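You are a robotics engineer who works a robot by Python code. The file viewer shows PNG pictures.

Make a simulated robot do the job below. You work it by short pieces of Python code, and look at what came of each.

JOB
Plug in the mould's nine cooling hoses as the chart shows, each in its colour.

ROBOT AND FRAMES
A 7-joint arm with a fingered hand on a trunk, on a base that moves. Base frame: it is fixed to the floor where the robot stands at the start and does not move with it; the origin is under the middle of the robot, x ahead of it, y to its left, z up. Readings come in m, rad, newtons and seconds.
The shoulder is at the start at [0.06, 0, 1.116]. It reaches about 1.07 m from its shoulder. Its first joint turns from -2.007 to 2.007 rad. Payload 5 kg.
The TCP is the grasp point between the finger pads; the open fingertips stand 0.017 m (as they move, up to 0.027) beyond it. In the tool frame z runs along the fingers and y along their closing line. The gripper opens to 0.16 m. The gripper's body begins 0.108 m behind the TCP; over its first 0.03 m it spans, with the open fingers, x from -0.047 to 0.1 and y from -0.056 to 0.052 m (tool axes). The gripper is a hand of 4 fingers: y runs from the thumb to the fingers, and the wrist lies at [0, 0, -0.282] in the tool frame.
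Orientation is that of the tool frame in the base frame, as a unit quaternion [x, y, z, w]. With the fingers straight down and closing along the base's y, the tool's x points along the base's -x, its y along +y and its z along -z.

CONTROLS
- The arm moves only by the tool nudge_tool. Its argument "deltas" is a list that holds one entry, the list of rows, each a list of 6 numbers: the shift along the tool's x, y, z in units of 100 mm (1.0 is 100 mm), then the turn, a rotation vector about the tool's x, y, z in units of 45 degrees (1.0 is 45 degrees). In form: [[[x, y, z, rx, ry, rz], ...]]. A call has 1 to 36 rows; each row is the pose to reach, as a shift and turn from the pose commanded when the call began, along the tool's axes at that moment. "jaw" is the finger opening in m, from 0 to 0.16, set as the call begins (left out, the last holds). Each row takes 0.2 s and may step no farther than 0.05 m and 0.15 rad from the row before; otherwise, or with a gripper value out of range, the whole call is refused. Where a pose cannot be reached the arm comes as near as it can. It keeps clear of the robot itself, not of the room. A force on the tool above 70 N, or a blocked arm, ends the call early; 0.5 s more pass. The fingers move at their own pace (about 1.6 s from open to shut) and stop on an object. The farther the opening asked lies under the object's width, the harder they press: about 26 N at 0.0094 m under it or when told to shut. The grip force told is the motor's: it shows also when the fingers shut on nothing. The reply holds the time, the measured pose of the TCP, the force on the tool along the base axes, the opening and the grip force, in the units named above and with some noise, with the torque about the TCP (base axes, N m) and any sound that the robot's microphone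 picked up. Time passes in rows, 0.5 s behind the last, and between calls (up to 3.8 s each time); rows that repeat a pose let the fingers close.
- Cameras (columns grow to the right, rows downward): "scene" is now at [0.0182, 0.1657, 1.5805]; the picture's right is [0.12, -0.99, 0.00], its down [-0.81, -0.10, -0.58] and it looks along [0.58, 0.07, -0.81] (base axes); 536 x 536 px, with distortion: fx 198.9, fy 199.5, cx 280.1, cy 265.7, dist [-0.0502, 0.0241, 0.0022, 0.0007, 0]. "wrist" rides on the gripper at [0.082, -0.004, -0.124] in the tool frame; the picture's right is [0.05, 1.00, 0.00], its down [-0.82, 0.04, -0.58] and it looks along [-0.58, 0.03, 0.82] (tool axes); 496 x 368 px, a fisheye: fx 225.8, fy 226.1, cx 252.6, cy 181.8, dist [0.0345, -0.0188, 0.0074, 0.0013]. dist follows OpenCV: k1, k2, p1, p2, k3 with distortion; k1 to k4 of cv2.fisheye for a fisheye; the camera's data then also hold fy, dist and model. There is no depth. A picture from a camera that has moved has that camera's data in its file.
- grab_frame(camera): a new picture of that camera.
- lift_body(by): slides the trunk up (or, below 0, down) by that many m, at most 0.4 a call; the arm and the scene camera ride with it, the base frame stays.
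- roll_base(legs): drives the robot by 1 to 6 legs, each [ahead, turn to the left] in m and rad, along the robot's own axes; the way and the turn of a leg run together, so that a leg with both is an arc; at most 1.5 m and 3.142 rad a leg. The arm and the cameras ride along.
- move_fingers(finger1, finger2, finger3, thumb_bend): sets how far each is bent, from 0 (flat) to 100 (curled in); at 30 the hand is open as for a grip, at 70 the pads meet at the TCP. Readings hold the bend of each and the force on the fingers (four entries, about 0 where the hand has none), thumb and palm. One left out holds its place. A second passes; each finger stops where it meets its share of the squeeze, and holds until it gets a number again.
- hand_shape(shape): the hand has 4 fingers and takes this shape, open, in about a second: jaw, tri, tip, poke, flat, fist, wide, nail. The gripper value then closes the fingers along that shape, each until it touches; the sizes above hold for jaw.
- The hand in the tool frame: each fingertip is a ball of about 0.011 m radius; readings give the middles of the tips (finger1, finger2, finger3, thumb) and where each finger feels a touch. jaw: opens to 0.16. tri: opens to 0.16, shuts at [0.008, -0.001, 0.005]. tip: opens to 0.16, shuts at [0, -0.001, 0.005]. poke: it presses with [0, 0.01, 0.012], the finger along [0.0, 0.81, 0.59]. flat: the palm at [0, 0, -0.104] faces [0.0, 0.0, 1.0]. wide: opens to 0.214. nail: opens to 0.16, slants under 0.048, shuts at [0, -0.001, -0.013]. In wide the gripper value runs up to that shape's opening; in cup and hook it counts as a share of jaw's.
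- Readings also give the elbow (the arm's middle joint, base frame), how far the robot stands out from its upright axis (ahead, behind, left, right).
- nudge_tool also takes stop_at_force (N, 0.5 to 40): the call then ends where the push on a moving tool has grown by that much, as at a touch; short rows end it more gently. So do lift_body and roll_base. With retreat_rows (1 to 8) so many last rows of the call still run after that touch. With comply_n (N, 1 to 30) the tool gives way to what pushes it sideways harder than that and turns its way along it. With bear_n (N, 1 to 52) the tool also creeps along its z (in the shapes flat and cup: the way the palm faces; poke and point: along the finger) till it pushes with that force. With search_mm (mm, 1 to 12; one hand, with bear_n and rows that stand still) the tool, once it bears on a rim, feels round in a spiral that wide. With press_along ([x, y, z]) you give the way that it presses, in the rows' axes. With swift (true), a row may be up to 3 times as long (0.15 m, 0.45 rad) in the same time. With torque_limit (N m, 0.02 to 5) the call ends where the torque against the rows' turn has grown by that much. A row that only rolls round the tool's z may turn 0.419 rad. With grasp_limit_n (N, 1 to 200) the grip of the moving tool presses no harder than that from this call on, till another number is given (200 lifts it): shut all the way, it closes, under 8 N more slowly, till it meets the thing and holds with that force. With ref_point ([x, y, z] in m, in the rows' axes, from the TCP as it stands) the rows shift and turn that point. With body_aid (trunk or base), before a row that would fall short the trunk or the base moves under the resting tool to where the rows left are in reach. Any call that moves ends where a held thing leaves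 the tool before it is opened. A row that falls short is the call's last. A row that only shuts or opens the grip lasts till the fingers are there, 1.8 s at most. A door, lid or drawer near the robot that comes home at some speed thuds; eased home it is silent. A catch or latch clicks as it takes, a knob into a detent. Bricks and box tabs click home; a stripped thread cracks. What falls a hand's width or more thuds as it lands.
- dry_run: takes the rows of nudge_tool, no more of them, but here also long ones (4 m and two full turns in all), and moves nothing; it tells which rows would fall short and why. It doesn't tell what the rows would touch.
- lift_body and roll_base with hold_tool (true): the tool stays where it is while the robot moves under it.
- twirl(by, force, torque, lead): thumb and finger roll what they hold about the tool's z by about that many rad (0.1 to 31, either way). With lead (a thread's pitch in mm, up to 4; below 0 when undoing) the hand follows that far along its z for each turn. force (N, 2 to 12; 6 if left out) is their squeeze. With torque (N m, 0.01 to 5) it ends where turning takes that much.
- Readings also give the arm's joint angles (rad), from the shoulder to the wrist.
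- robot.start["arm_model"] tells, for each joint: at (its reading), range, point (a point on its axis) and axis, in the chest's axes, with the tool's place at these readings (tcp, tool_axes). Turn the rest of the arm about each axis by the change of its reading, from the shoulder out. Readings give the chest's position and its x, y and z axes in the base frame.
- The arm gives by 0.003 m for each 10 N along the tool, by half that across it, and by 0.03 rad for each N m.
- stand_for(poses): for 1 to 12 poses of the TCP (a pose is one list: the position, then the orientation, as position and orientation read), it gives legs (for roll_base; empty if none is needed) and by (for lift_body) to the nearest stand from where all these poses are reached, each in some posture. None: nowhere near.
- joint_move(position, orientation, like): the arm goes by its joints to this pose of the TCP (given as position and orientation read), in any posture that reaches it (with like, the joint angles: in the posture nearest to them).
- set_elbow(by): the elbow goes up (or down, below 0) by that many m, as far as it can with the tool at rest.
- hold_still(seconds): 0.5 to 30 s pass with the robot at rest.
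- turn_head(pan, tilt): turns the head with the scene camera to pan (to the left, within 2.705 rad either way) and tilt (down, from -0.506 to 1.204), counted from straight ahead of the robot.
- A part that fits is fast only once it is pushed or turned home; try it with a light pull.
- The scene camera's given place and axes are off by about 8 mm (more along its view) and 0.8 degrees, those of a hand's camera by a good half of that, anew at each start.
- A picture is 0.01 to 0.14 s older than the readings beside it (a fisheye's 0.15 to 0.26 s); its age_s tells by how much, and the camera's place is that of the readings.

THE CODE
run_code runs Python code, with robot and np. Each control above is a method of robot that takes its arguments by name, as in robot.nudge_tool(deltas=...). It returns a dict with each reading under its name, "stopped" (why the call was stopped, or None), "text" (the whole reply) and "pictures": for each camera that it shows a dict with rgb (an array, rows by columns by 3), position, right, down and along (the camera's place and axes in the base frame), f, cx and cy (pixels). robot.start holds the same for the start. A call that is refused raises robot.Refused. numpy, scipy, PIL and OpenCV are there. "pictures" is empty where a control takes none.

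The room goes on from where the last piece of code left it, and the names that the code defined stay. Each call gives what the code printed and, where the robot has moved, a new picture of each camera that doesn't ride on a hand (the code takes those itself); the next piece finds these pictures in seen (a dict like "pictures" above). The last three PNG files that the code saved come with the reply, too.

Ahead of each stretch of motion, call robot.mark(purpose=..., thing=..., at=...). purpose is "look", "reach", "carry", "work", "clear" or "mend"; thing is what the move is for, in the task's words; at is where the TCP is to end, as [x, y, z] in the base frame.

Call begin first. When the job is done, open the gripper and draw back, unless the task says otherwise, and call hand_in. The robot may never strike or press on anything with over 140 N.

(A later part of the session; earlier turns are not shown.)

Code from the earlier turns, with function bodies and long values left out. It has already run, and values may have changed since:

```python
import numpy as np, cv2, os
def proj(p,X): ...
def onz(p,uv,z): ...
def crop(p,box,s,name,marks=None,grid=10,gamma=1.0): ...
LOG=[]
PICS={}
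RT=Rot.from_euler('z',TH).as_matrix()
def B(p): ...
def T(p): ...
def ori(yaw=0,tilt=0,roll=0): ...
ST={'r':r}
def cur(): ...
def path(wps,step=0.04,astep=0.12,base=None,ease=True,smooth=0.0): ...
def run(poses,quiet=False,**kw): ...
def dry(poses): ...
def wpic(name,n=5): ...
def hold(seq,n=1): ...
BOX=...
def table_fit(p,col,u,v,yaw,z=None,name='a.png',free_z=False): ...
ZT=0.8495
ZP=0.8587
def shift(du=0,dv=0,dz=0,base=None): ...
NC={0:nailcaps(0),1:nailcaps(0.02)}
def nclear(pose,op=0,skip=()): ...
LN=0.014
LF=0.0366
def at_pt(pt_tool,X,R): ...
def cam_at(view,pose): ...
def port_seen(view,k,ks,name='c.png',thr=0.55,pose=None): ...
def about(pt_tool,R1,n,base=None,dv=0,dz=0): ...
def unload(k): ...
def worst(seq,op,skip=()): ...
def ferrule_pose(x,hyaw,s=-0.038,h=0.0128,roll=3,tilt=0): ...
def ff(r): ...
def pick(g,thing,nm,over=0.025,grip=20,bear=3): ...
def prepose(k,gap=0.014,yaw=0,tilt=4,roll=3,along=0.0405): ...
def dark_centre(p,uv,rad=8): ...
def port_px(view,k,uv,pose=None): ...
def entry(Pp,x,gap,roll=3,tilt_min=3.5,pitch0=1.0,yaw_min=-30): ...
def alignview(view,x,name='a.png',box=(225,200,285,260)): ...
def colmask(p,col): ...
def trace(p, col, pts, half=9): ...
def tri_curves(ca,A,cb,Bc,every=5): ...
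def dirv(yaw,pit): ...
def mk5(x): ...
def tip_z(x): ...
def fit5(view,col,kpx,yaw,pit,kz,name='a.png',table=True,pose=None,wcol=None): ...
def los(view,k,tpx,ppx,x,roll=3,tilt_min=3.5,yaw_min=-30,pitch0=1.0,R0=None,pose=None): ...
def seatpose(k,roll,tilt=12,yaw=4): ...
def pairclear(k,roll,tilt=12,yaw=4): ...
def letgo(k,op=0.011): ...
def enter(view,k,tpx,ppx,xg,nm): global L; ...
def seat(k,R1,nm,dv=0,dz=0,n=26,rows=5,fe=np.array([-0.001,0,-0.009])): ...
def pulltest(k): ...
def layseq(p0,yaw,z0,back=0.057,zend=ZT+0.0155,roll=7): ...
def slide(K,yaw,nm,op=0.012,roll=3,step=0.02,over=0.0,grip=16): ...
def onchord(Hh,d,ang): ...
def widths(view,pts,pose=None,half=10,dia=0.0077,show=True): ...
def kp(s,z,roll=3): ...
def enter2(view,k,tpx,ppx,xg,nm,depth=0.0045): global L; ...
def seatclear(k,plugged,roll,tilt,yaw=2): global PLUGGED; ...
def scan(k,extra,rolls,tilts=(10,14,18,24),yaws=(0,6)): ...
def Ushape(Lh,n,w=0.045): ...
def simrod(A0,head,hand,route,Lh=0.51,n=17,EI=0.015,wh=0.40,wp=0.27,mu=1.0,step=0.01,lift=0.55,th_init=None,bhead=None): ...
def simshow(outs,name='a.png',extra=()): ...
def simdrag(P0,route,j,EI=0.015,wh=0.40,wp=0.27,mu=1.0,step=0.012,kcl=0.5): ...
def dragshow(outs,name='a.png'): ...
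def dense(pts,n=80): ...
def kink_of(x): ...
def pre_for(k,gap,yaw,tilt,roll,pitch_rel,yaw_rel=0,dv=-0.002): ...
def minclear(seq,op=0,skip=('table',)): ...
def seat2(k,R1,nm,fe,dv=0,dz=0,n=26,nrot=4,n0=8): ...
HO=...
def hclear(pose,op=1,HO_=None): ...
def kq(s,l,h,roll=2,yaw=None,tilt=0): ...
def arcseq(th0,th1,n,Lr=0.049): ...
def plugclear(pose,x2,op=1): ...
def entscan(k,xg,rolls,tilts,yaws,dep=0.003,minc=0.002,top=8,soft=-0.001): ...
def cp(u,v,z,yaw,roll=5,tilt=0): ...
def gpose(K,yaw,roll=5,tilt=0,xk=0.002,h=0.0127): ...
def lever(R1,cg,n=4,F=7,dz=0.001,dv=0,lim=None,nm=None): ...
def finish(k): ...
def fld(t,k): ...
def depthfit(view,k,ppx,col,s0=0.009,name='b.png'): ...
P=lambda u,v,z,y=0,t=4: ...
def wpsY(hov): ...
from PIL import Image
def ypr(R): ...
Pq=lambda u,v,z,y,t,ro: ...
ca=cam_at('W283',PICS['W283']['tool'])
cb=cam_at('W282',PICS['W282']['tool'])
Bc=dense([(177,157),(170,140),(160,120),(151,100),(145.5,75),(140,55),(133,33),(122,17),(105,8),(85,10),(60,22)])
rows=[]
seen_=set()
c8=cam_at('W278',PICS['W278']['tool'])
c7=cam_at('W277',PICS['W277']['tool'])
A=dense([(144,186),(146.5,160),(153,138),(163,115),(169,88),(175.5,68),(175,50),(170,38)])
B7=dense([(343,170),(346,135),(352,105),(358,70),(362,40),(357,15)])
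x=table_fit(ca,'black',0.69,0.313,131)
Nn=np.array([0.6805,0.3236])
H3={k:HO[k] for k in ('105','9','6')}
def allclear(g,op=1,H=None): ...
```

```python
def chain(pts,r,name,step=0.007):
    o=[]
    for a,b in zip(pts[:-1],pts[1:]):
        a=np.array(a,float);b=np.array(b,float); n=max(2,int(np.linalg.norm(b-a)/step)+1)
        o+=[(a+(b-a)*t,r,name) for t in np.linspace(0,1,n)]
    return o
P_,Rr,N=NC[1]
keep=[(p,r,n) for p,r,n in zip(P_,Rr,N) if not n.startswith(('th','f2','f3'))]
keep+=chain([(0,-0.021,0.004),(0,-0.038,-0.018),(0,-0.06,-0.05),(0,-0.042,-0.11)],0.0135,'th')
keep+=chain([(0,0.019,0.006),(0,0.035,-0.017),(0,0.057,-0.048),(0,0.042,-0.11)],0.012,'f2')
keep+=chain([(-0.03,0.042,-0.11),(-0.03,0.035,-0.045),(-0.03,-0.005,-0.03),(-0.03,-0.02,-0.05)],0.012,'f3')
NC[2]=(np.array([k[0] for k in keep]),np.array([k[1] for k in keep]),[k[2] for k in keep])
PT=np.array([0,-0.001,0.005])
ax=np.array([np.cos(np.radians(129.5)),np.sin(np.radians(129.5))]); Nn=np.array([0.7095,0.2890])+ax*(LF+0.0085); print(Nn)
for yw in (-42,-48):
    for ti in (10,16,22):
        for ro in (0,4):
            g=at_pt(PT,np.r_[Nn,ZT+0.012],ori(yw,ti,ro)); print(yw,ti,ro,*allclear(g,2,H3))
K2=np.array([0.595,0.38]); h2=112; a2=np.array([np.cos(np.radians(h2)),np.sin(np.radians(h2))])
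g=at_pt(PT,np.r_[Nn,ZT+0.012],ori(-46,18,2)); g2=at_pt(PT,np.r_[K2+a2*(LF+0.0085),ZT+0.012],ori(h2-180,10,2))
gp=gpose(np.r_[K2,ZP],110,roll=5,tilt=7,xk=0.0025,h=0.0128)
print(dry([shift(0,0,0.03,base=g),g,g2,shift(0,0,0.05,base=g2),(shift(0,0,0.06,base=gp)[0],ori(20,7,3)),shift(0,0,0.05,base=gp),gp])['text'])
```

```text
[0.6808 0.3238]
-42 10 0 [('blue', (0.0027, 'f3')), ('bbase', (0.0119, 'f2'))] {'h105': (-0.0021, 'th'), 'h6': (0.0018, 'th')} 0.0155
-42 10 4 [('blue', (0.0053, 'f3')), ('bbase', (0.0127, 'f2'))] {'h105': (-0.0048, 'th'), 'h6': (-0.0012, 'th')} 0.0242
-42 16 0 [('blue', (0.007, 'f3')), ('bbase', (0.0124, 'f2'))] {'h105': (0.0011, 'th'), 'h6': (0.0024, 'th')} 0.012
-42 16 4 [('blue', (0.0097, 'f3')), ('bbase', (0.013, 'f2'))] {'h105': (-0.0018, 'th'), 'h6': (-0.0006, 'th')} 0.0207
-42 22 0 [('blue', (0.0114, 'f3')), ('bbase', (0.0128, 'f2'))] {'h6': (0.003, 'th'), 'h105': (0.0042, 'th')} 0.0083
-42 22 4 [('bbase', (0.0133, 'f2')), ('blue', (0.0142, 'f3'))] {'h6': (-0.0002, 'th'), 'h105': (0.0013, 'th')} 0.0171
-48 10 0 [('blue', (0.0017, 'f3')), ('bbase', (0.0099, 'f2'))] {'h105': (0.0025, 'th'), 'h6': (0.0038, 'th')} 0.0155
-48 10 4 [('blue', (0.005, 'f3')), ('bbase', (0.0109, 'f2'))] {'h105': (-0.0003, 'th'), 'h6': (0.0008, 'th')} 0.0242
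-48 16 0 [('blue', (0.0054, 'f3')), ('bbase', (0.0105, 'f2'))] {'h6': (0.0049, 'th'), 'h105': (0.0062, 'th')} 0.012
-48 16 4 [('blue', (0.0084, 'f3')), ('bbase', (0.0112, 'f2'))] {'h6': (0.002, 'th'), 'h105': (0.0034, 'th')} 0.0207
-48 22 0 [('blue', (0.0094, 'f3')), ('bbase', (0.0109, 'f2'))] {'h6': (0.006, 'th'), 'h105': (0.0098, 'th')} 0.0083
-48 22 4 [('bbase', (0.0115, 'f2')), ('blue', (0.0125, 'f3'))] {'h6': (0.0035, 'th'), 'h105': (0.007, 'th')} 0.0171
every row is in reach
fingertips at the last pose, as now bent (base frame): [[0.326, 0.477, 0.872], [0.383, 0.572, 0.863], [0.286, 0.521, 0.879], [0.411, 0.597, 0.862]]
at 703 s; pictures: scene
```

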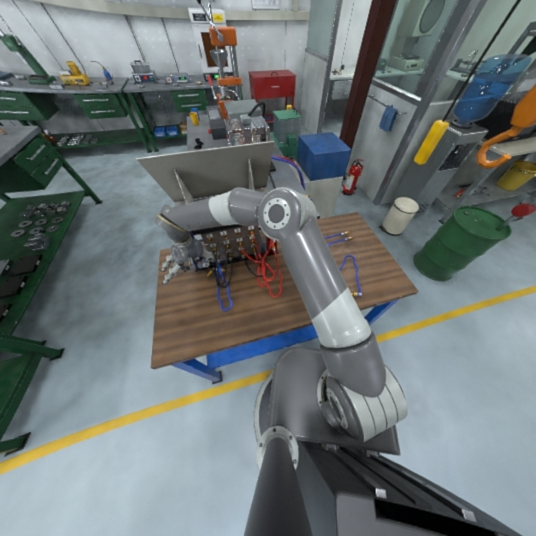

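```python
g=at_pt(PT,np.r_[Nn,ZT+0.012],ori(-48,20,2))
hov=(g[0]-g[1][:,2]*0.03,g[1])
robot.mark(purpose='mend',thing='black hose, dropped plug for port 3',at=[float(x) for x in g[0]])
r=robot.move_fingers(finger1=0,finger2=65,finger3=100,thumb_bend=65); ST['r']=r; LOG.append(r['text']); print(r['bend'],r['fingertips'])
mid=at_pt(PT,np.array([0.648,0.352,0.935]),ori(-30,14,2))
seq=path([mid,hov],step=0.02,smooth=2.5)
for s in seq: print(np.round(T(s[0]),3),ypr(s[1]),hclear(s,2,H3))
r=run(seq,grasp_limit_n=10); ff(r)
W=wpic('W284',6); Image.fromarray(W['rgb']).resize((992,736),Image.LANCZOS).save('c.png')
crop(W,(205,130,305,230),8,'a.png',grid=5,gamma=0.7); print(r['bend'],r['fingertips'])
```

```text
[0.0, 74.0, 24.0, 66.0] [[0.0304, 0.1267, -0.0167], [0.0005, 0.0085, -0.0077], [-0.0298, 0.0983, 0.0032], [0.0004, -0.0129, -0.0058]]
[0.645 0.345 0.973] [6.1 5.4 2.8] {'top': (0.0386, 'body0'), 'foot': (0.0388, 'body0'), 'h105': (0.0425, 'th')}
[0.645 0.347 0.968] [0.6 6.7 2.3] {'h105': (0.0425, 'th'), 'top': (0.0449, 'body0'), 'foot': (0.0459, 'body0')}
[0.646 0.348 0.963] [-5.4  8.1  2. ] {'h105': (0.0429, 'th'), 'foot': (0.0469, 'body0'), 'blue': (0.0509, 'f3')}
[0.646 0.349 0.957] [-11.3   9.5   1.7] {'h105': (0.0435, 'th'), 'foot': (0.0479, 'body0'), 'blue': (0.0486, 'f3')}
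[0.647 0.351 0.952] [-17.3  10.9   1.7] {'h105': (0.0445, 'th'), 'blue': (0.0466, 'f3'), 'foot': (0.0489, 'body0')}
[0.647 0.352 0.946] [-23.6  12.5   1.7] {'blue': (0.0448, 'f3'), 'h105': (0.0452, 'th'), 'foot': (0.0503, 'body0')}
[0.649 0.352 0.939] [-29.5  14.    1.9] {'blue': (0.0422, 'f3'), 'h105': (0.0441, 'th'), 'foot': (0.0509, 'body0')}
[0.655 0.347 0.927] [-35.2  15.7   1.8] {'blue': (0.0355, 'f3'), 'h105': (0.0368, 'th'), 'h6': (0.0445, 'th')}
[0.663 0.341 0.912] [-40.9  17.6   1.8] {'blue': (0.0272, 'f3'), 'h105': (0.0282, 'th'), 'h6': (0.0334, 'th')}
[0.67  0.335 0.899] [-46.2  19.4   1.9] {'blue': (0.0197, 'f3'), 'h105': (0.0219, 'th'), 'h6': (0.0242, 'th')}
[0.673 0.333 0.894] [-48.  20.   2.] {'blue': (0.0172, 'f3'), 'h105': (0.0202, 'th'), 'h6': (0.0212, 'th')}
t 706.6 uvz [0.6682 0.3375 0.8949] F(uvz) [-6.6  4.   0.4] Tq [-0.09 -0.21  0.39] gap 0.1384 grip 4.5 stop None
   q [-0.784, 1.112, 0.52, 1.192, -1.321, 1.25, 0.105] elbow [0.385 0.13  1.353] chest z 1.2097
   >> touch: [-, -, [-0.0393, 0.0584, -0.0052], -]
   >> joints allow a turn about the tool's z of: [2.967, -2.967]
   >> stops so far: 1, the hardest at 97 N
   [-6.566   3.9821  0.4   ] ['finger forces: [0.0, 0.1, 8.7, 0.0, 0.0, 0.0]'] ['touch: [-, -, [-0.0393, 0.0584, -0.0052], -]'] []
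[0.0, 67.0, 52.0, 65.0] [[0.0304, 0.1267, -0.0167], [-0.0004, 0.0187, 0.0047], [-0.03, 0.0424, 0.015], [-0.0002, -0.0221, 0.0037]]
at 707 s; pictures: scene, c.png, a.png
```

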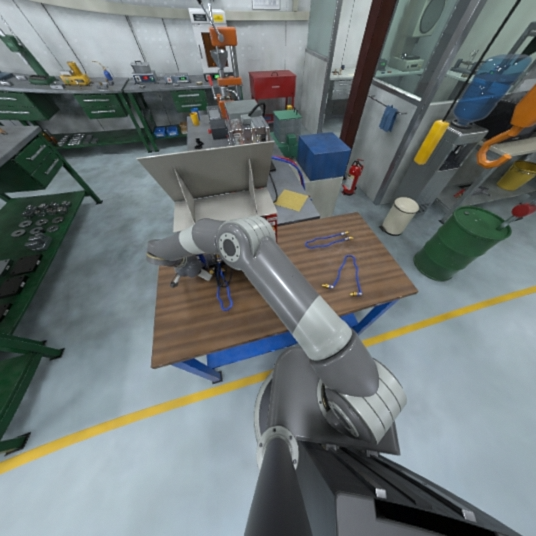

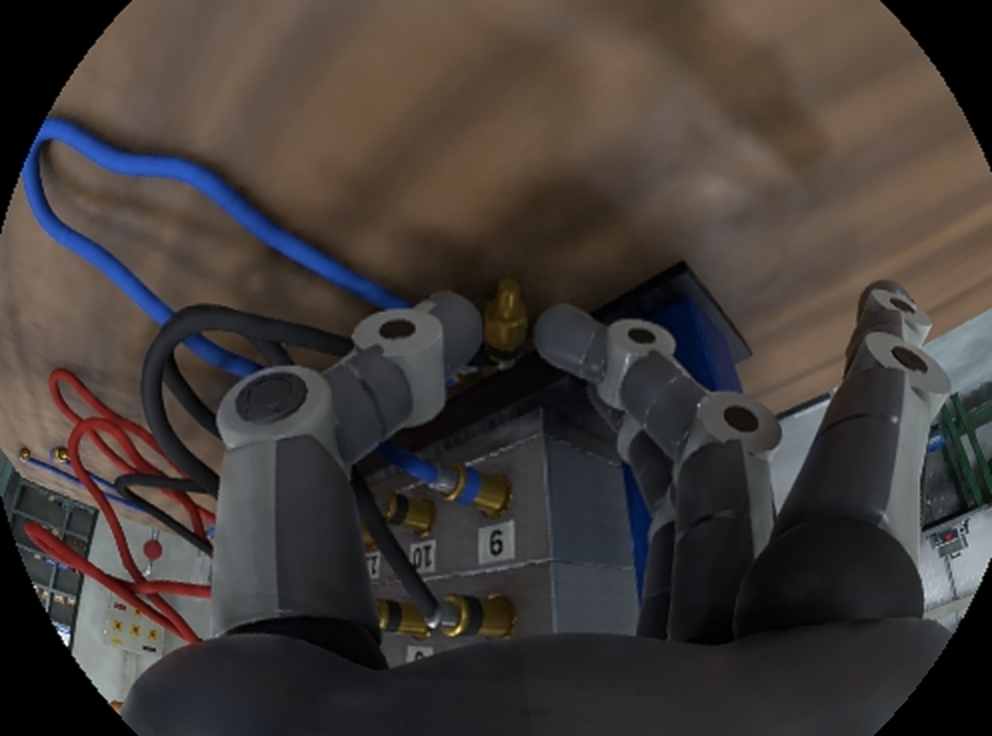

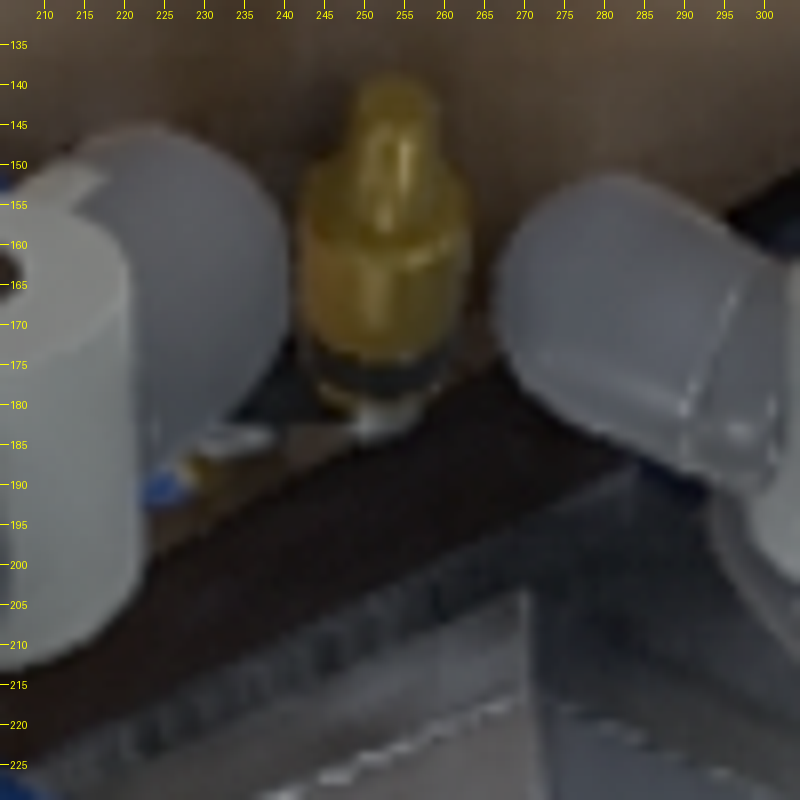

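```python
b=shift(-0.012,0.008,0.002)
r=run(hold(path([b],step=0.01),1),quiet=True); ff(r); print(r['bend'])
r=robot.move_fingers(finger3=100); ST['r']=r; LOG.append(r['text']); print(r['bend'],r['fingertips'])
if r['bend'][2]<92:
    r=robot.hold_still(seconds=1.0); ST['r']=r; LOG.append(r['text']); print(r['bend'],r['fingertips'])
ff(r)
W=wpic('W285',6); Image.fromarray(W['rgb']).resize((992,736),Image.LANCZOS).save('c.png')
```

```text
[ 0.2649 -0.6556  0.4   ] ['finger forces: [0.0, 0.0, 0.0, 0.0, 0.0, 0.0]'] [] []
[0.0, 65.0, 52.0, 65.0]
[0.0, 65.0, 61.0, 65.0] [[0.0304, 0.1267, -0.0167], [0.0002, 0.0208, 0.0064], [-0.0299, 0.0246, 0.0124], [-0.0002, -0.0221, 0.0037]]
[0.0, 65.0, 72.0, 65.0] [[0.0304, 0.1267, -0.0167], [0.0002, 0.0208, 0.0064], [-0.0305, 0.0036, 0.0047], [-0.0002, -0.0221, 0.0037]]
   [ 0.3795  0.3821 -1.1   ] ['finger forces: [0.0, 0.1, 0.0, 0.0, 0.0, 0.0]'] [] []
at 710 s; pictures: scene, c.png
```

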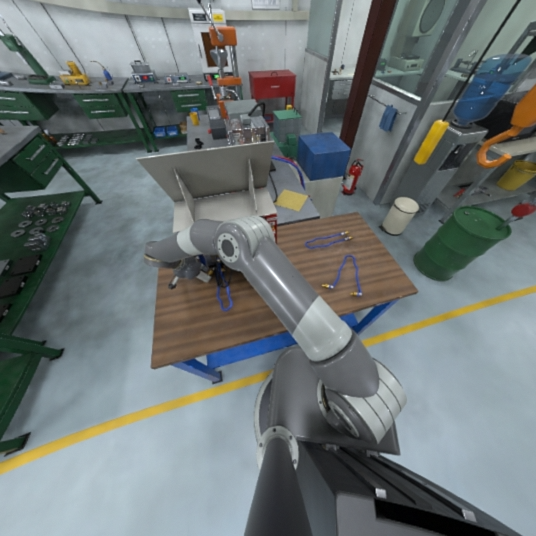

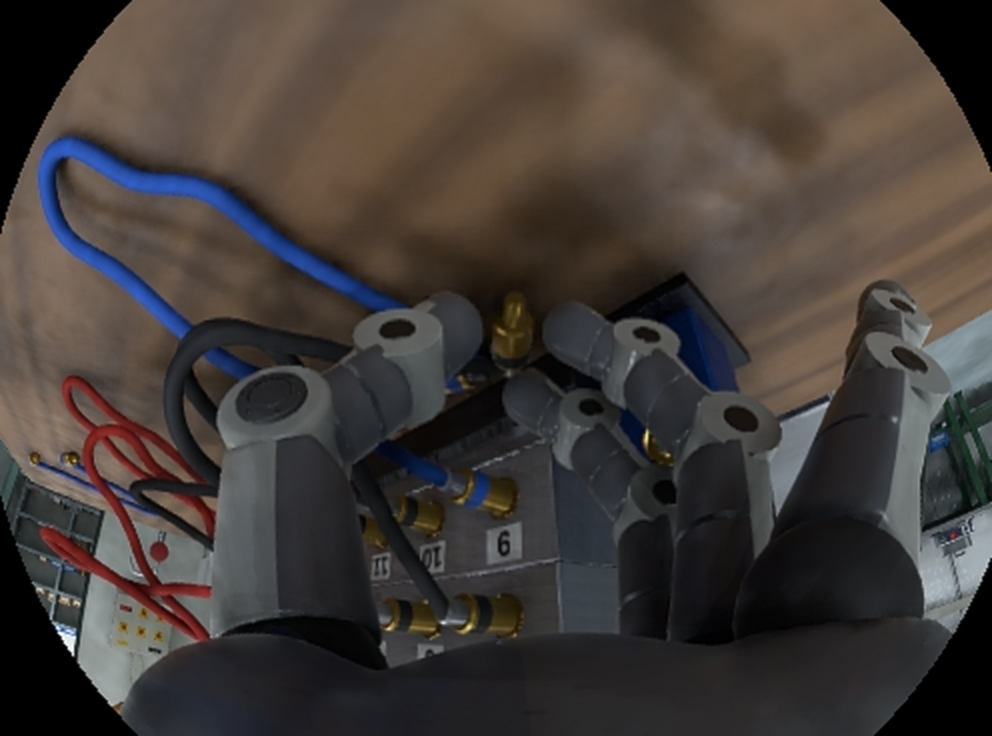

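```python
cc=cam_at('W285',PICS['W285']['tool'])
x=table_fit(cc,'black',0.6979,0.3018,129); print(x)
cd=cam_at('W284',PICS['W284']['tool'])
print(T(onz(cd,(253.5,143.5),ZP)),T(onz(cc,(257.3,150),ZP)))
```

```text
plug [  0.6992   0.3033 129.8009] cost 1060.4
[  0.6992   0.3033 129.8009]
[0.6774 0.3291 0.8587] [0.6778 0.3285 0.8587]
at 710 s; pictures: a.png
```

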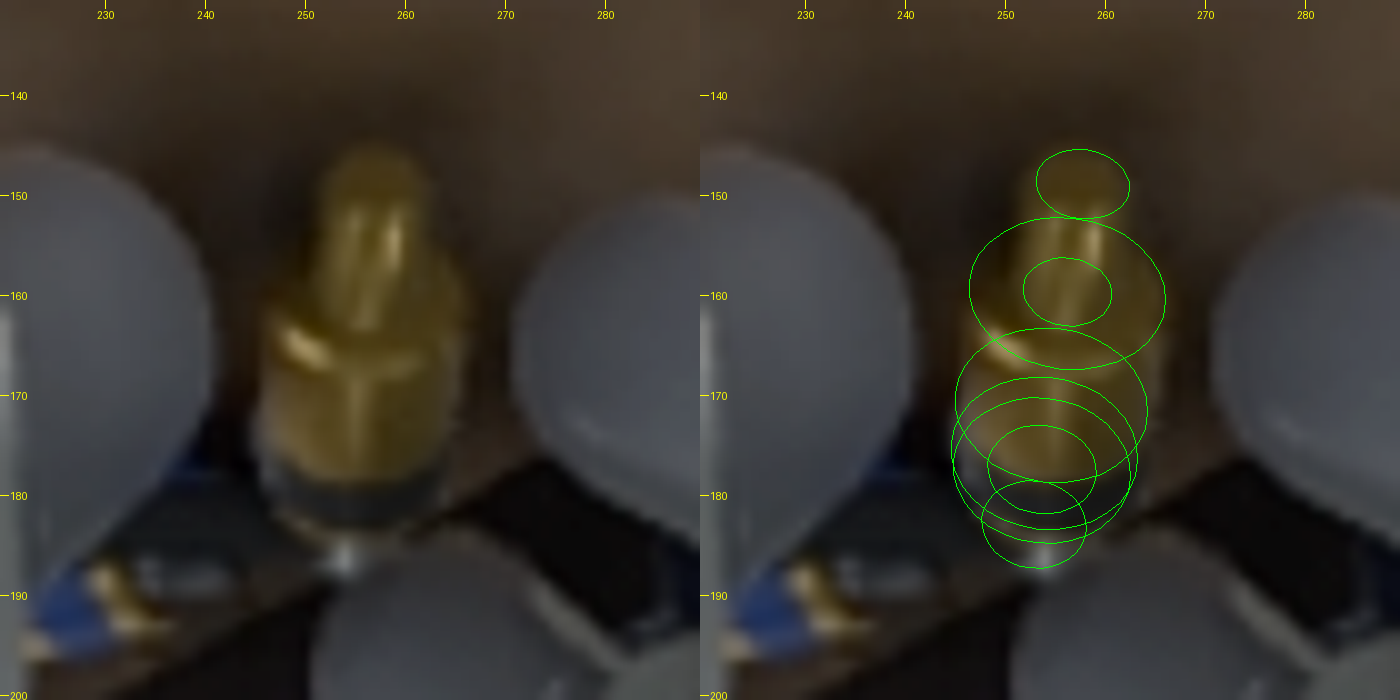

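```python
print('base plate top corners',T(onz(c8,(223,144.5),0.8615)),T(onz(c8,(277,144.5),0.8615)),' bottom',T(onz(c8,(223,141.5),ZT)),T(onz(c8,(277,141.5),ZT)))
print('blue leg',[np.round(T(onz(cb,p,ZT+0.0035)),4).tolist() for p in [(168,152),(168,130),(166,105),(163,75),(162.5,45)]])
ax=np.array([np.cos(np.radians(130)),np.sin(np.radians(130))]); tipN=np.array([0.6775,0.3290])
for d in (0.018,0.020,0.022):
    Bn=tipN-ax*d
    for yw in (-44,-50):
        g=at_pt(PT,np.r_[Bn,ZT+0.0125],ori(yw,20,2)); 
        th=T(g[0]+g[1]@np.array([0,-0.0245,0.004])); f2=T(g[0]+g[1]@np.array([0,0.0235,0.006]))
        print(d,yw,np.round(th,4),np.round(f2,4),*allclear(g,2,H3))
```

```text
base plate top corners [0.7173 0.3296 0.8615] [0.7169 0.3858 0.8615]  bottom [0.721  0.3288 0.8495] [0.7206 0.3879 0.8495]
blue leg [[0.6964, 0.2789, 0.853], [0.6734, 0.2821, 0.853], [0.6501, 0.2831, 0.853], [0.6249, 0.2831, 0.853], [0.6016, 0.2843, 0.853]]
0.018 -44 [0.6725 0.2985 0.8621] [0.7063 0.3326 0.8619] [('blue', (0.0026, 'f3')), ('bbase', (0.0044, 'f2'))] {'h105': (-0.0035, 'th'), 'h6': (-0.0026, 'th')} 0.0144
0.018 -50 [0.6708 0.3004 0.8621] [0.7081 0.3307 0.8619] [('blue', (0.002, 'f3')), ('bbase', (0.0027, 'f2'))] {'h6': (-0.0003, 'th'), 'h105': (0.0016, 'th')} 0.0144
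0.02 -44 [0.6738 0.297  0.8621] [0.7076 0.3311 0.8619] [('blue', (0.0016, 'f3')), ('bbase', (0.0032, 'f2'))] {'h105': (-0.0046, 'th'), 'h6': (-0.0043, 'th')} 0.0144
0.02 -50 [0.6721 0.2988 0.8621] [0.7094 0.3292 0.8619] [('blue', (0.0013, 'f2')), ('bbase', (0.0015, 'f2'))] {'h6': (-0.002, 'th'), 'h105': (0.0004, 'th')} 0.0144
0.022 -44 [0.6751 0.2955 0.8621] [0.7089 0.3295 0.8619] [('blue', (0.0009, 'f3')), ('bbase', (0.002, 'f2'))] {'h6': (-0.0058, 'th'), 'h105': (-0.0055, 'th')} 0.0144
0.022 -50 [0.6734 0.2973 0.8621] [0.7106 0.3276 0.8619] [('blue', (0.0, 'f2')), ('bbase', (0.0003, 'f2'))] {'h6': (-0.0036, 'th'), 'h105': (-0.0008, 'th')} 0.0144
at 710 s; pictures: none, as the robot has not moved
```

```python
Bn=tipN-ax*0.0195
g=at_pt(PT,np.r_[Bn,ZT+0.0122],ori(-47,23,3)); print(*allclear(g,2,H3))
r=robot.move_fingers(finger2=63,thumb_bend=63); ST['r']=r; LOG.append(r['text']); print(r['bend'],r['fingertips'])
up=(g[0]-g[1][:,2]*0.022,g[1])
seq=path([up,g],step=0.012,smooth=2)
r=run(seq,stop_at_force=4); ff(r); print(r['bend'],r['fingertips'])
W=wpic('W286',5); crop(W,(205,130,305,230),8,'a.png',grid=5,gamma=0.6)
print('pinch pt',T(cur()[0]+cur()[1]@PT),'goal',Bn)
```

```text
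[('bbase', (0.0029, 'f2')), ('blue', (0.0038, 'f3'))] {'h6': (-0.0026, 'th'), 'h105': (-0.0007, 'th')} 0.0145
[0.0, 63.0, 81.0, 63.0] [[0.0304, 0.1267, -0.0167], [0.0003, 0.024, 0.0057], [-0.0298, -0.0158, -0.0058], [-0.0001, -0.0277, 0.0038]]
   (ended 0.0075 m, 0.003 rad off the last row)
t 713.9 uvz [0.6872 0.32   0.8723] F(uvz) [-0.1  1.2  1.3] Tq [ 0.03  0.05 -0.02] gap 0.1425 grip 0.6 stop stopped in row 6: the force on the tool changed by as much as was asked; the commanded pose now lies on the row's line, as far along as the tool got
   q [-0.787, 1.143, 0.473, 1.187, -1.347, 1.194, 0.148] elbow [0.389 0.134 1.339] chest z 1.2088
   >> touch: [-, -, -, [0.008, -0.0303, 0.0182]]
   >> joints allow a turn about the tool's z of: [2.967, -3.142]
   >> stops so far: 1, the hardest at 97 N
   >> stopped in row 6: the force on the tool changed by as much as was asked; the commanded pose now lies on the row's line, as far along as the tool got
   [-0.1225  1.247   1.3   ] ['finger forces: [0.1, 0.0, 0.0, 0.0, 1.3, 0.1]'] ['touch: [-, -, -, [0.008, -0.0303, 0.0182]]'] []
[0.0, 63.0, 88.0, 63.0] [[0.0304, 0.1267, -0.0167], [0.0003, 0.024, 0.0057], [-0.0302, -0.0233, -0.0222], [-0.0007, -0.0259, 0.0039]]
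pinch pt [0.6879 0.3181 0.8676] goal [0.69   0.3141]
at 714 s; pictures: scene, a.png
```

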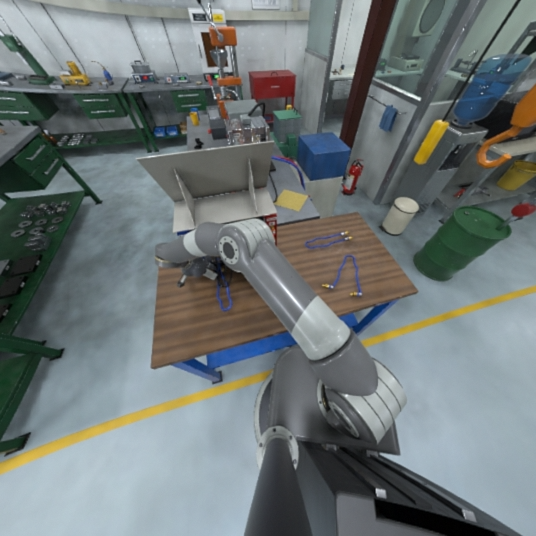

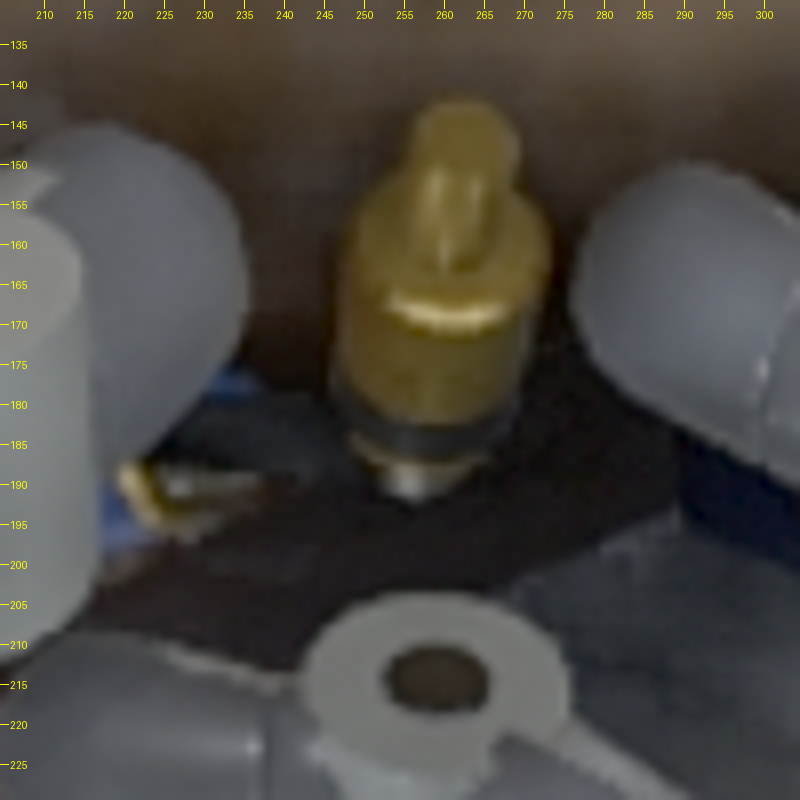

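```python
ST['cmd']=cur()
s1=shift(0.0042,-0.0030,0.0002)
r=run([shift(0.002,-0.0015,0.0005),s1],grasp_limit_n=9); ff(r)
r=robot.move_fingers(finger2=75,thumb_bend=75); ST['r']=r; LOG.append(r['text']); print(r['bend'],r['fingertips']); ff(r)
W=wpic('W287',5); crop(W,(205,130,305,230),8,'a.png',grid=5,gamma=0.6)
print('pinch pt',T(cur()[0]+cur()[1]@PT),'goal',Bn)
```

```text
t 714.8 uvz [0.6906 0.3155 0.8714] F(uvz) [-2.6 -0.3  1.1] Tq [-0.09  0.05 -0.01] gap 0.1438 grip 1.1 stop None
   q [-0.782, 1.145, 0.471, 1.182, -1.346, 1.192, 0.14] elbow [0.391 0.132 1.338] chest z 1.2089
   >> touch: [-, -, -, [0.0078, -0.0311, 0.0193]]
   >> joints allow a turn about the tool's z of: [2.967, -3.142]
   >> stops so far: 1, the hardest at 97 N
   [-2.6251 -0.298   1.1   ] ['finger forces: [0.0, 0.0, 0.2, 0.1, 1.6, 0.0]'] ['touch: [-, -, -, [0.0078, -0.0311, 0.0193]]'] []
[0.0, 71.0, 93.0, 66.0] [[0.0304, 0.1267, -0.0167], [0.0002, 0.0087, 0.0016], [-0.0293, -0.0258, -0.0346], [0.0, -0.0197, 0.0031]]
   [-1.3364 -0.845   0.9   ] ['finger forces: [0.0, 2.1, 0.6, 0.1, 1.9, 0.0]'] ['touch: [-, [-0.0033, 0.0041, 0.0118], [-0.0368, 0.0462, -0.0444], [-0.0039, -0.0093, 0.0101]]'] []
pinch pt [0.6916 0.3137 0.8665] goal [0.69   0.3141]
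at 716 s; pictures: scene, a.png
```

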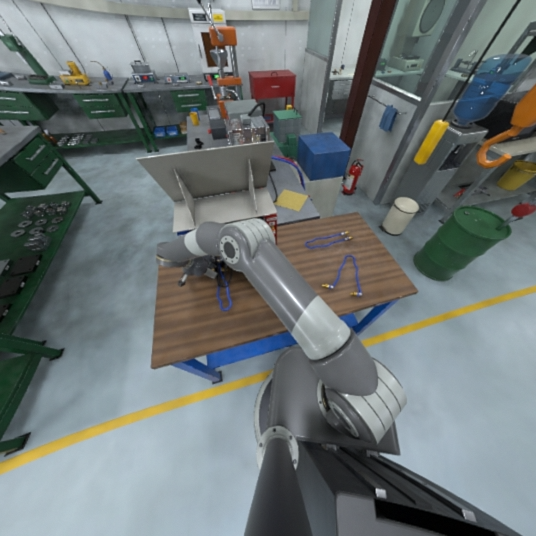

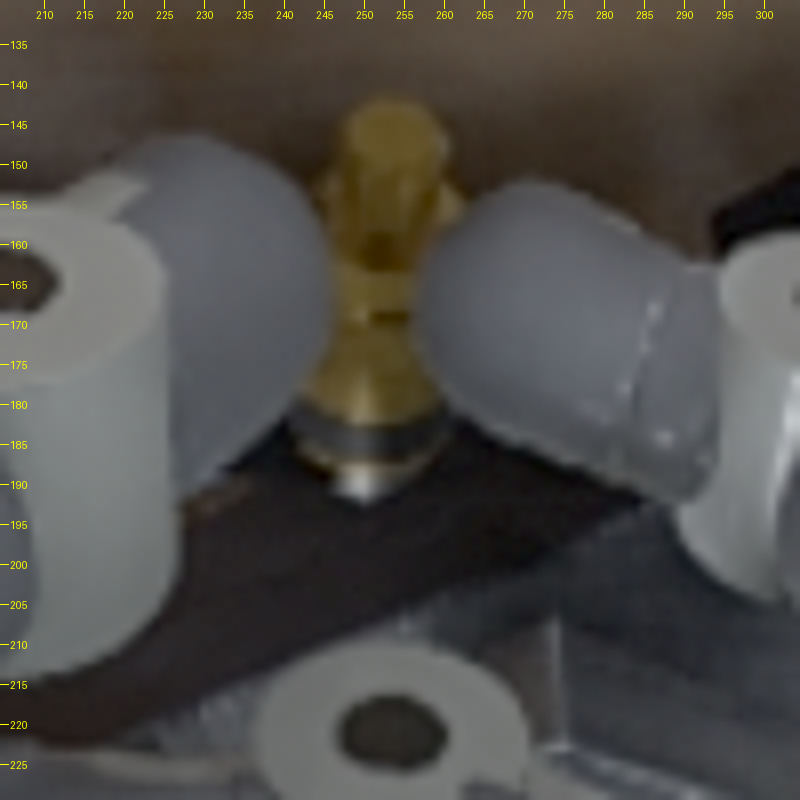

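```python
K2=np.array([0.595,0.38]); h2=112; a2=np.array([np.cos(np.radians(h2)),np.sin(np.radians(h2))])
zc=T(ST['cmd'][0]+ST['cmd'][1]@PT)[2]; print(zc)
g2=at_pt(PT,np.r_[K2+a2*0.030,zc],ori(h2-180,23,3))
robot.mark(purpose='mend',thing='black hose, draw the dropped plug into the open',at=[float(x) for x in g2[0]])
s1=shift(-0.014,0.016,0.0004)
r=run(path([s1],step=0.006),stop_at_force=6); ff(r); print(r['bend'],r['fingertips'])
W=wpic('W288',5); crop(W,(205,130,305,230),8,'a.png',grid=5,gamma=0.6)
```

```text
0.8678484581057012
   (ended 0.0118 m, 0.003 rad off the last row)
t 717.3 uvz [0.6848 0.3239 0.8732] F(uvz) [ 0.4 -0.1  0.2] Tq [-0.    0.02  0.  ] gap 0.1316 grip 0.0 stop stopped in row 4: the held thing left the tool; the commanded pose is now the measured one
   q [-0.796, 1.143, 0.471, 1.185, -1.344, 1.196, 0.15] elbow [0.384 0.133 1.337] chest z 1.2088
   >> joints allow a turn about the tool's z of: [2.967, -3.142]
   >> stops so far: 1, the hardest at 97 N
   >> stopped in row 4: the held thing left the tool; the commanded pose is now the measured one
   [ 0.4073 -0.0642  0.2   ] ['finger forces: [0.0, 0.0, 0.0, 0.0, 0.0, 0.0]'] [] []
[0.0, 73.0, 93.0, 67.0] [[0.0304, 0.1267, -0.0167], [-0.0002, 0.004, -0.0002], [-0.0296, -0.0262, -0.0355], [-0.0004, -0.016, 0.002]]
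at 717 s; pictures: scene, a.png
```

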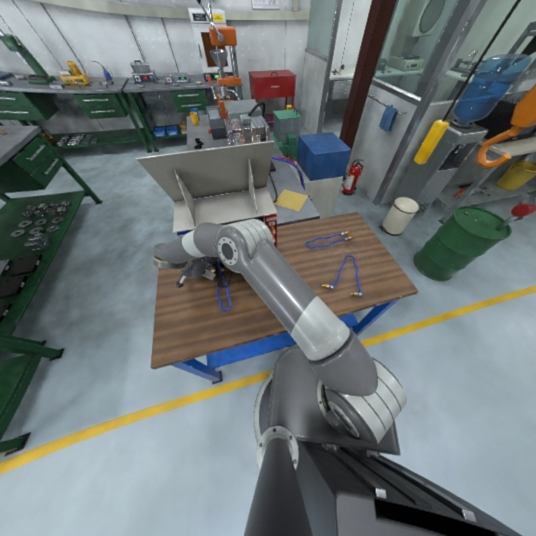

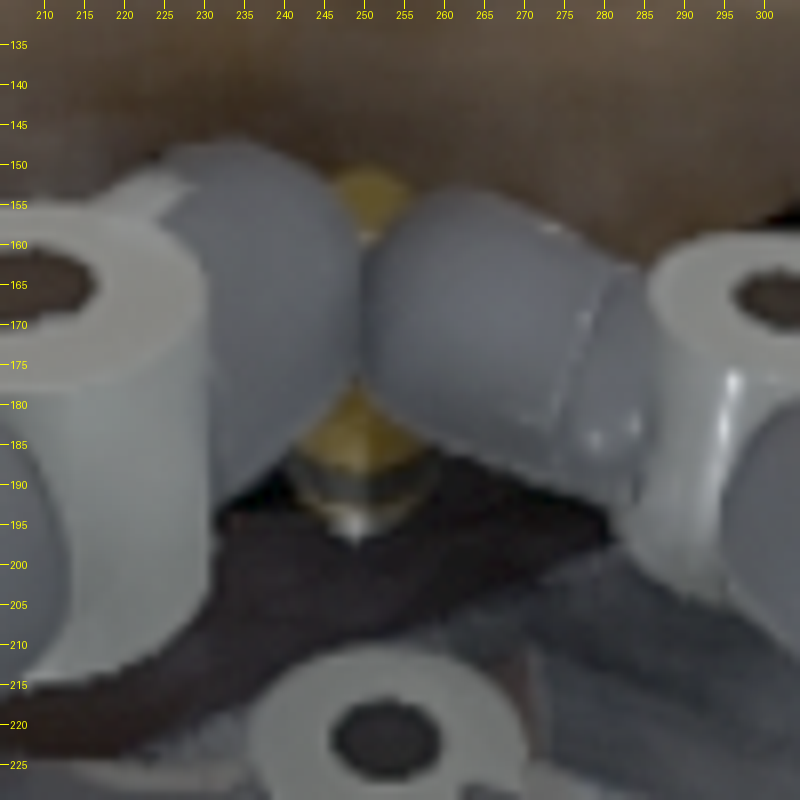

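```python
ce=cam_at('W288',PICS['W288']['tool']); cf=cam_at('W287',PICS['W287']['tool']); cg_=cam_at('W286',PICS['W286']['tool'])
print('nose tip W286',T(onz(cg_,(262.3,147.5),ZP)),'W287',T(onz(cf,(253.5,147.3),ZP)),'W288',T(onz(ce,(250.5,155.7),ZP)))
print('band top edge', T(onz(cg_,(258,184.5),ZP+0.0087)),T(onz(cf,(250.5,184.5),ZP+0.0087)),T(onz(ce,(249.3,190.5),ZP+0.0087)))
```

```text
nose tip W286 [0.6865 0.329  0.8587] W287 [0.6847 0.3217 0.8587] W288 [0.6854 0.3204 0.8587]
band top edge [0.7082 0.3037 0.8674] [0.7062 0.2968 0.8674] [0.7085 0.2952 0.8674]
at 717 s; pictures: none, as the robot has not moved
```

```python
tipN=np.array([0.6854,0.3204]); ax=np.array([np.cos(np.radians(132)),np.sin(np.radians(132))])
GV=np.array([0,-0.0022,0.004])
for d in (0.020,0.023):
  for yw in (-42,-48):
    for ti in (28,35):
        g=at_pt(GV,np.r_[tipN-ax*d,ZP+0.0143],ori(yw,ti,2)); print(d,yw,ti,*allclear(g,2,H3))
print(allclear(cur(),2,H3))
```

```text
0.02 -42 28 [('bot', (-0.0026, 'f2')), ('blue', (-0.0008, 'f3'))] {'h105': (-0.009, 'th'), 'h6': (-0.0063, 'th')} 0.0196
0.02 -42 35 [('bot', (-0.0028, 'f2')), ('bbase', (0.002, 'f2'))] {'h6': (-0.0063, 'th'), 'h105': (-0.0058, 'th')} 0.0153
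0.02 -48 28 [('bot', (-0.0041, 'f2')), ('blue', (-0.0021, 'f2'))] {'h6': (-0.0057, 'th'), 'h105': (-0.0034, 'th')} 0.0196
0.02 -48 35 [('bot', (-0.0043, 'f2')), ('blue', (0.0007, 'f3'))] {'h6': (-0.0057, 'th'), 'h105': (0.0003, 'th')} 0.0153
0.023 -42 28 [('bot', (-0.0046, 'f2')), ('blue', (-0.0013, 'f3'))] {'h105': (-0.01, 'th'), 'h6': (-0.0068, 'th')} 0.0196
0.023 -42 35 [('bot', (-0.0048, 'f2')), ('blue', (0.0016, 'f3'))] {'h105': (-0.0074, 'th'), 'h6': (-0.0068, 'th')} 0.0153
0.023 -48 28 [('bot', (-0.0061, 'f2')), ('blue', (-0.0041, 'f2'))] {'h6': (-0.0066, 'th'), 'h105': (-0.0053, 'th')} 0.0196
0.023 -48 35 [('bot', (-0.0063, 'f2')), ('blue', (-0.0006, 'f2'))] {'h6': (-0.0066, 'th'), 'h105': (-0.0015, 'th')} 0.0153
([('blue', (0.0079, 'f3')), ('bbase', (0.0086, 'f2'))], {'h6': (0.0061, 'th'), 'h105': (0.0066, 'th')}, 0.0215)
at 717 s; pictures: none, as the robot has not moved
```

```python
R1=ori(-44,34,2)
gt=at_pt(GV,np.r_[tipN-ax*0.0195,ZP+0.0143],R1)
robot.mark(purpose='mend',thing='black hose, dropped plug for port 3',at=[float(x) for x in gt[0]])
r=robot.move_fingers(finger2=69,thumb_bend=67); ST['r']=r; LOG.append(r['text']); print(r['bend'],r['fingertips'])
a=at_pt(GV,np.r_[tipN-ax*0.008,ZP+0.021],ori(-45,31,2)); b=shift(0,0,0.007,base=gt)
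seq=path([a,b],step=0.008,astep=0.08)
r=run(seq,stop_at_force=4); ff(r)
W=wpic('W289',5); crop(W,(205,130,305,230),8,'a.png',grid=5,gamma=0.6)
c=cam_at('W289',PICS['W289']['tool']); print('groove',T(cur()[0]+cur()[1]@GV),'pred nose px',proj(c,B(np.r_[tipN,ZP])))
```

```text
[0.0, 70.0, 93.0, 67.0] [[0.0304, 0.1267, -0.0167], [0.0003, 0.0111, 0.005], [-0.0296, -0.0262, -0.0355], [-0.0001, -0.0182, 0.0043]]
t 720.6 uvz [0.6972 0.3079 0.8841] F(uvz) [ 0.3  0.4 -0.2] Tq [-0.01  0.03 -0.01] gap 0.1343 grip 0.0 stop None
   q [-0.89, 1.129, 0.356, 1.21, -1.461, 1.227, 0.211] elbow [0.372 0.164 1.34 ] chest z 1.2088
   >> joints allow a turn about the tool's z of: [2.793, -3.142]
   >> stops so far: 1, the hardest at 97 N
   [ 0.2874  0.4212 -0.2   ] ['finger forces: [0.0, 0.0, 0.0, 0.0, 0.0, 0.0]'] [] []
groove [0.6974 0.3048 0.8807] pred nose px [255.9663 123.0675]
at 721 s; pictures: scene, a.png
```

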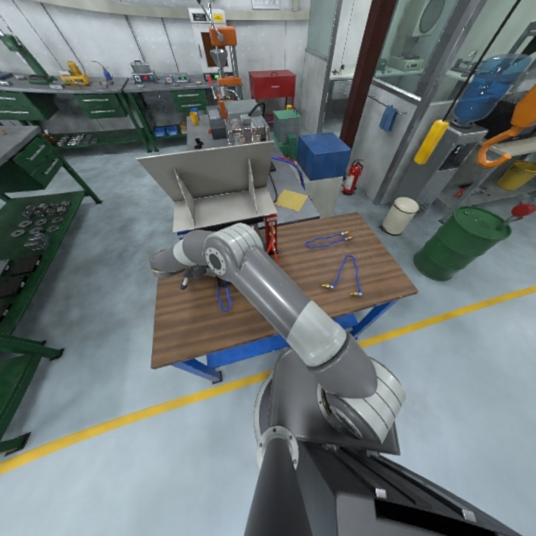

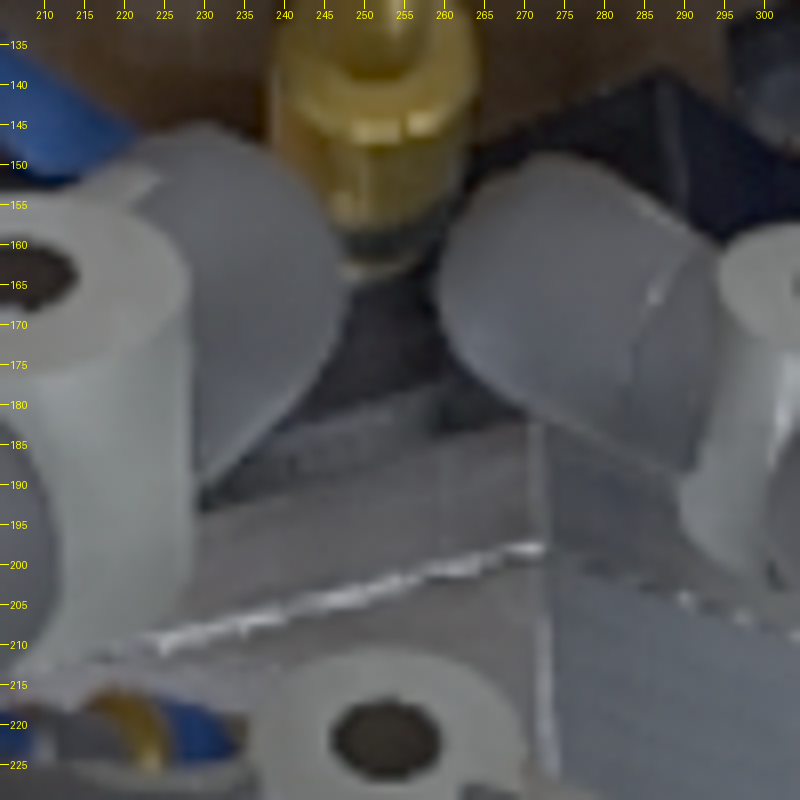

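```python
crop(PICS['W289'],(230,110,280,170),12,'b.png',grid=5,gamma=0.6)
x=table_fit(c,'black',0.7068,0.2966,132); K=kink_of(x); a_=np.array([np.cos(np.radians(x[2])),np.sin(np.radians(x[2]))]); print('kink',K,'face',K+a_*LF,'tip',K+a_*(LF+LN))
```

```text
plug [  0.7089   0.2959 139.259 ] cost 1009.1
kink [0.7211 0.2854] face [0.6934 0.3092] tip [0.6828 0.3184]
at 721 s; pictures: b.png, a.png
```

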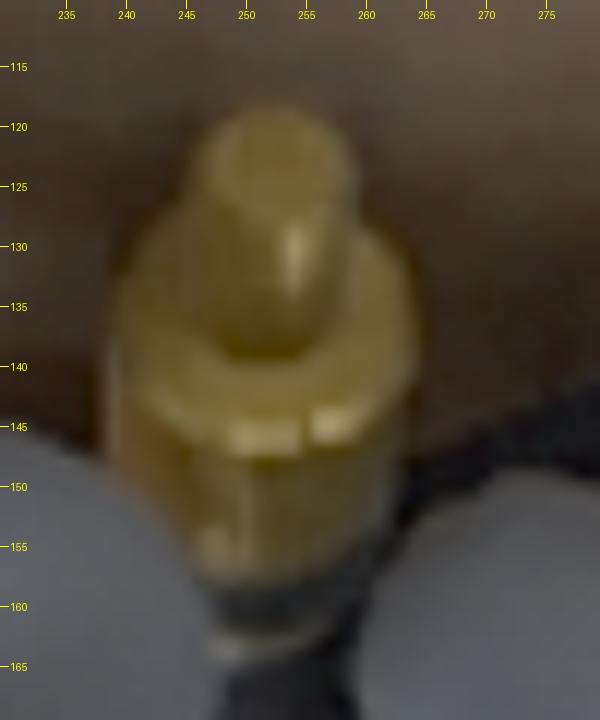

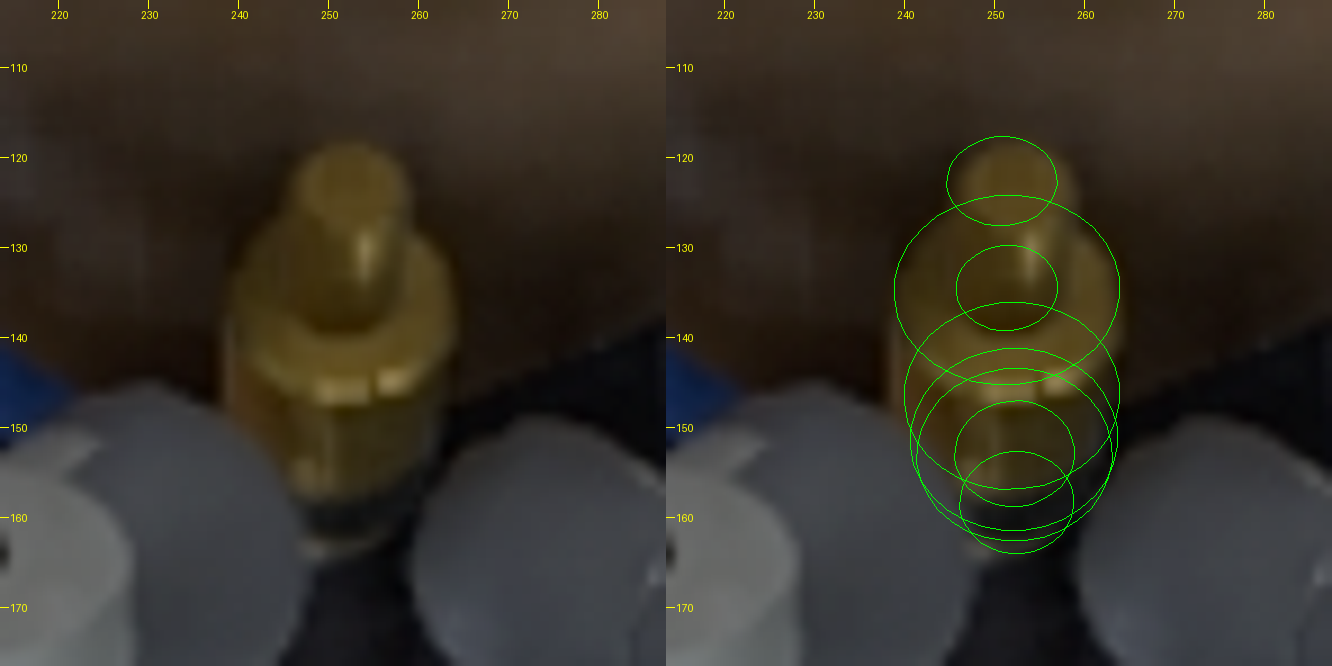

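```python
ST['cmd']=(cur()[0],ST['cmd'][1])
seq=[shift(0.0008,-0.0010,-d) for d in (0.003,0.006,0.008,0.010,0.012)]
r=run(seq,stop_at_force=3); ff(r); print(r['bend'],r['fingertips'])
W=wpic('W290',5); crop(W,(215,115,295,195),10,'a.png',grid=5,gamma=0.6)
print('groove',T(cur()[0]+cur()[1]@GV))
```

```text
(ended 0.0060 m, 0.007 rad off the last row)
t 721.8 uvz [0.6993 0.306  0.8779] F(uvz) [-0.7 -0.4  0.3] Tq [-0.02  0.03 -0.01] gap 0.1347 grip 0.1 stop stopped in row 4: the force on the tool changed by as much as was asked; the commanded pose now lies on the row's line, as far along as the tool got
   q [-0.89, 1.136, 0.354, 1.208, -1.461, 1.22, 0.215] elbow [0.371 0.16  1.339] chest z 1.2088
   >> joints allow a turn about the tool's z of: [2.793, -3.142]
   >> stops so far: 1, the hardest at 97 N
   >> stopped in row 4: the force on the tool changed by as much as was asked; the commanded pose now lies on the row's line, as far along as the tool got
   [-0.7338 -0.449   0.3   ] ['finger forces: [0.0, 0.0, 0.3, 0.1, 0.0, 0.0]'] [] []
[0.0, 69.0, 93.0, 67.0] [[0.0304, 0.1267, -0.0167], [0.0005, 0.013, 0.0059], [-0.0294, -0.027, -0.0364], [-0.0003, -0.0185, 0.0036]]
groove [0.6995 0.3029 0.8745]
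at 722 s; pictures: scene, a.png
```

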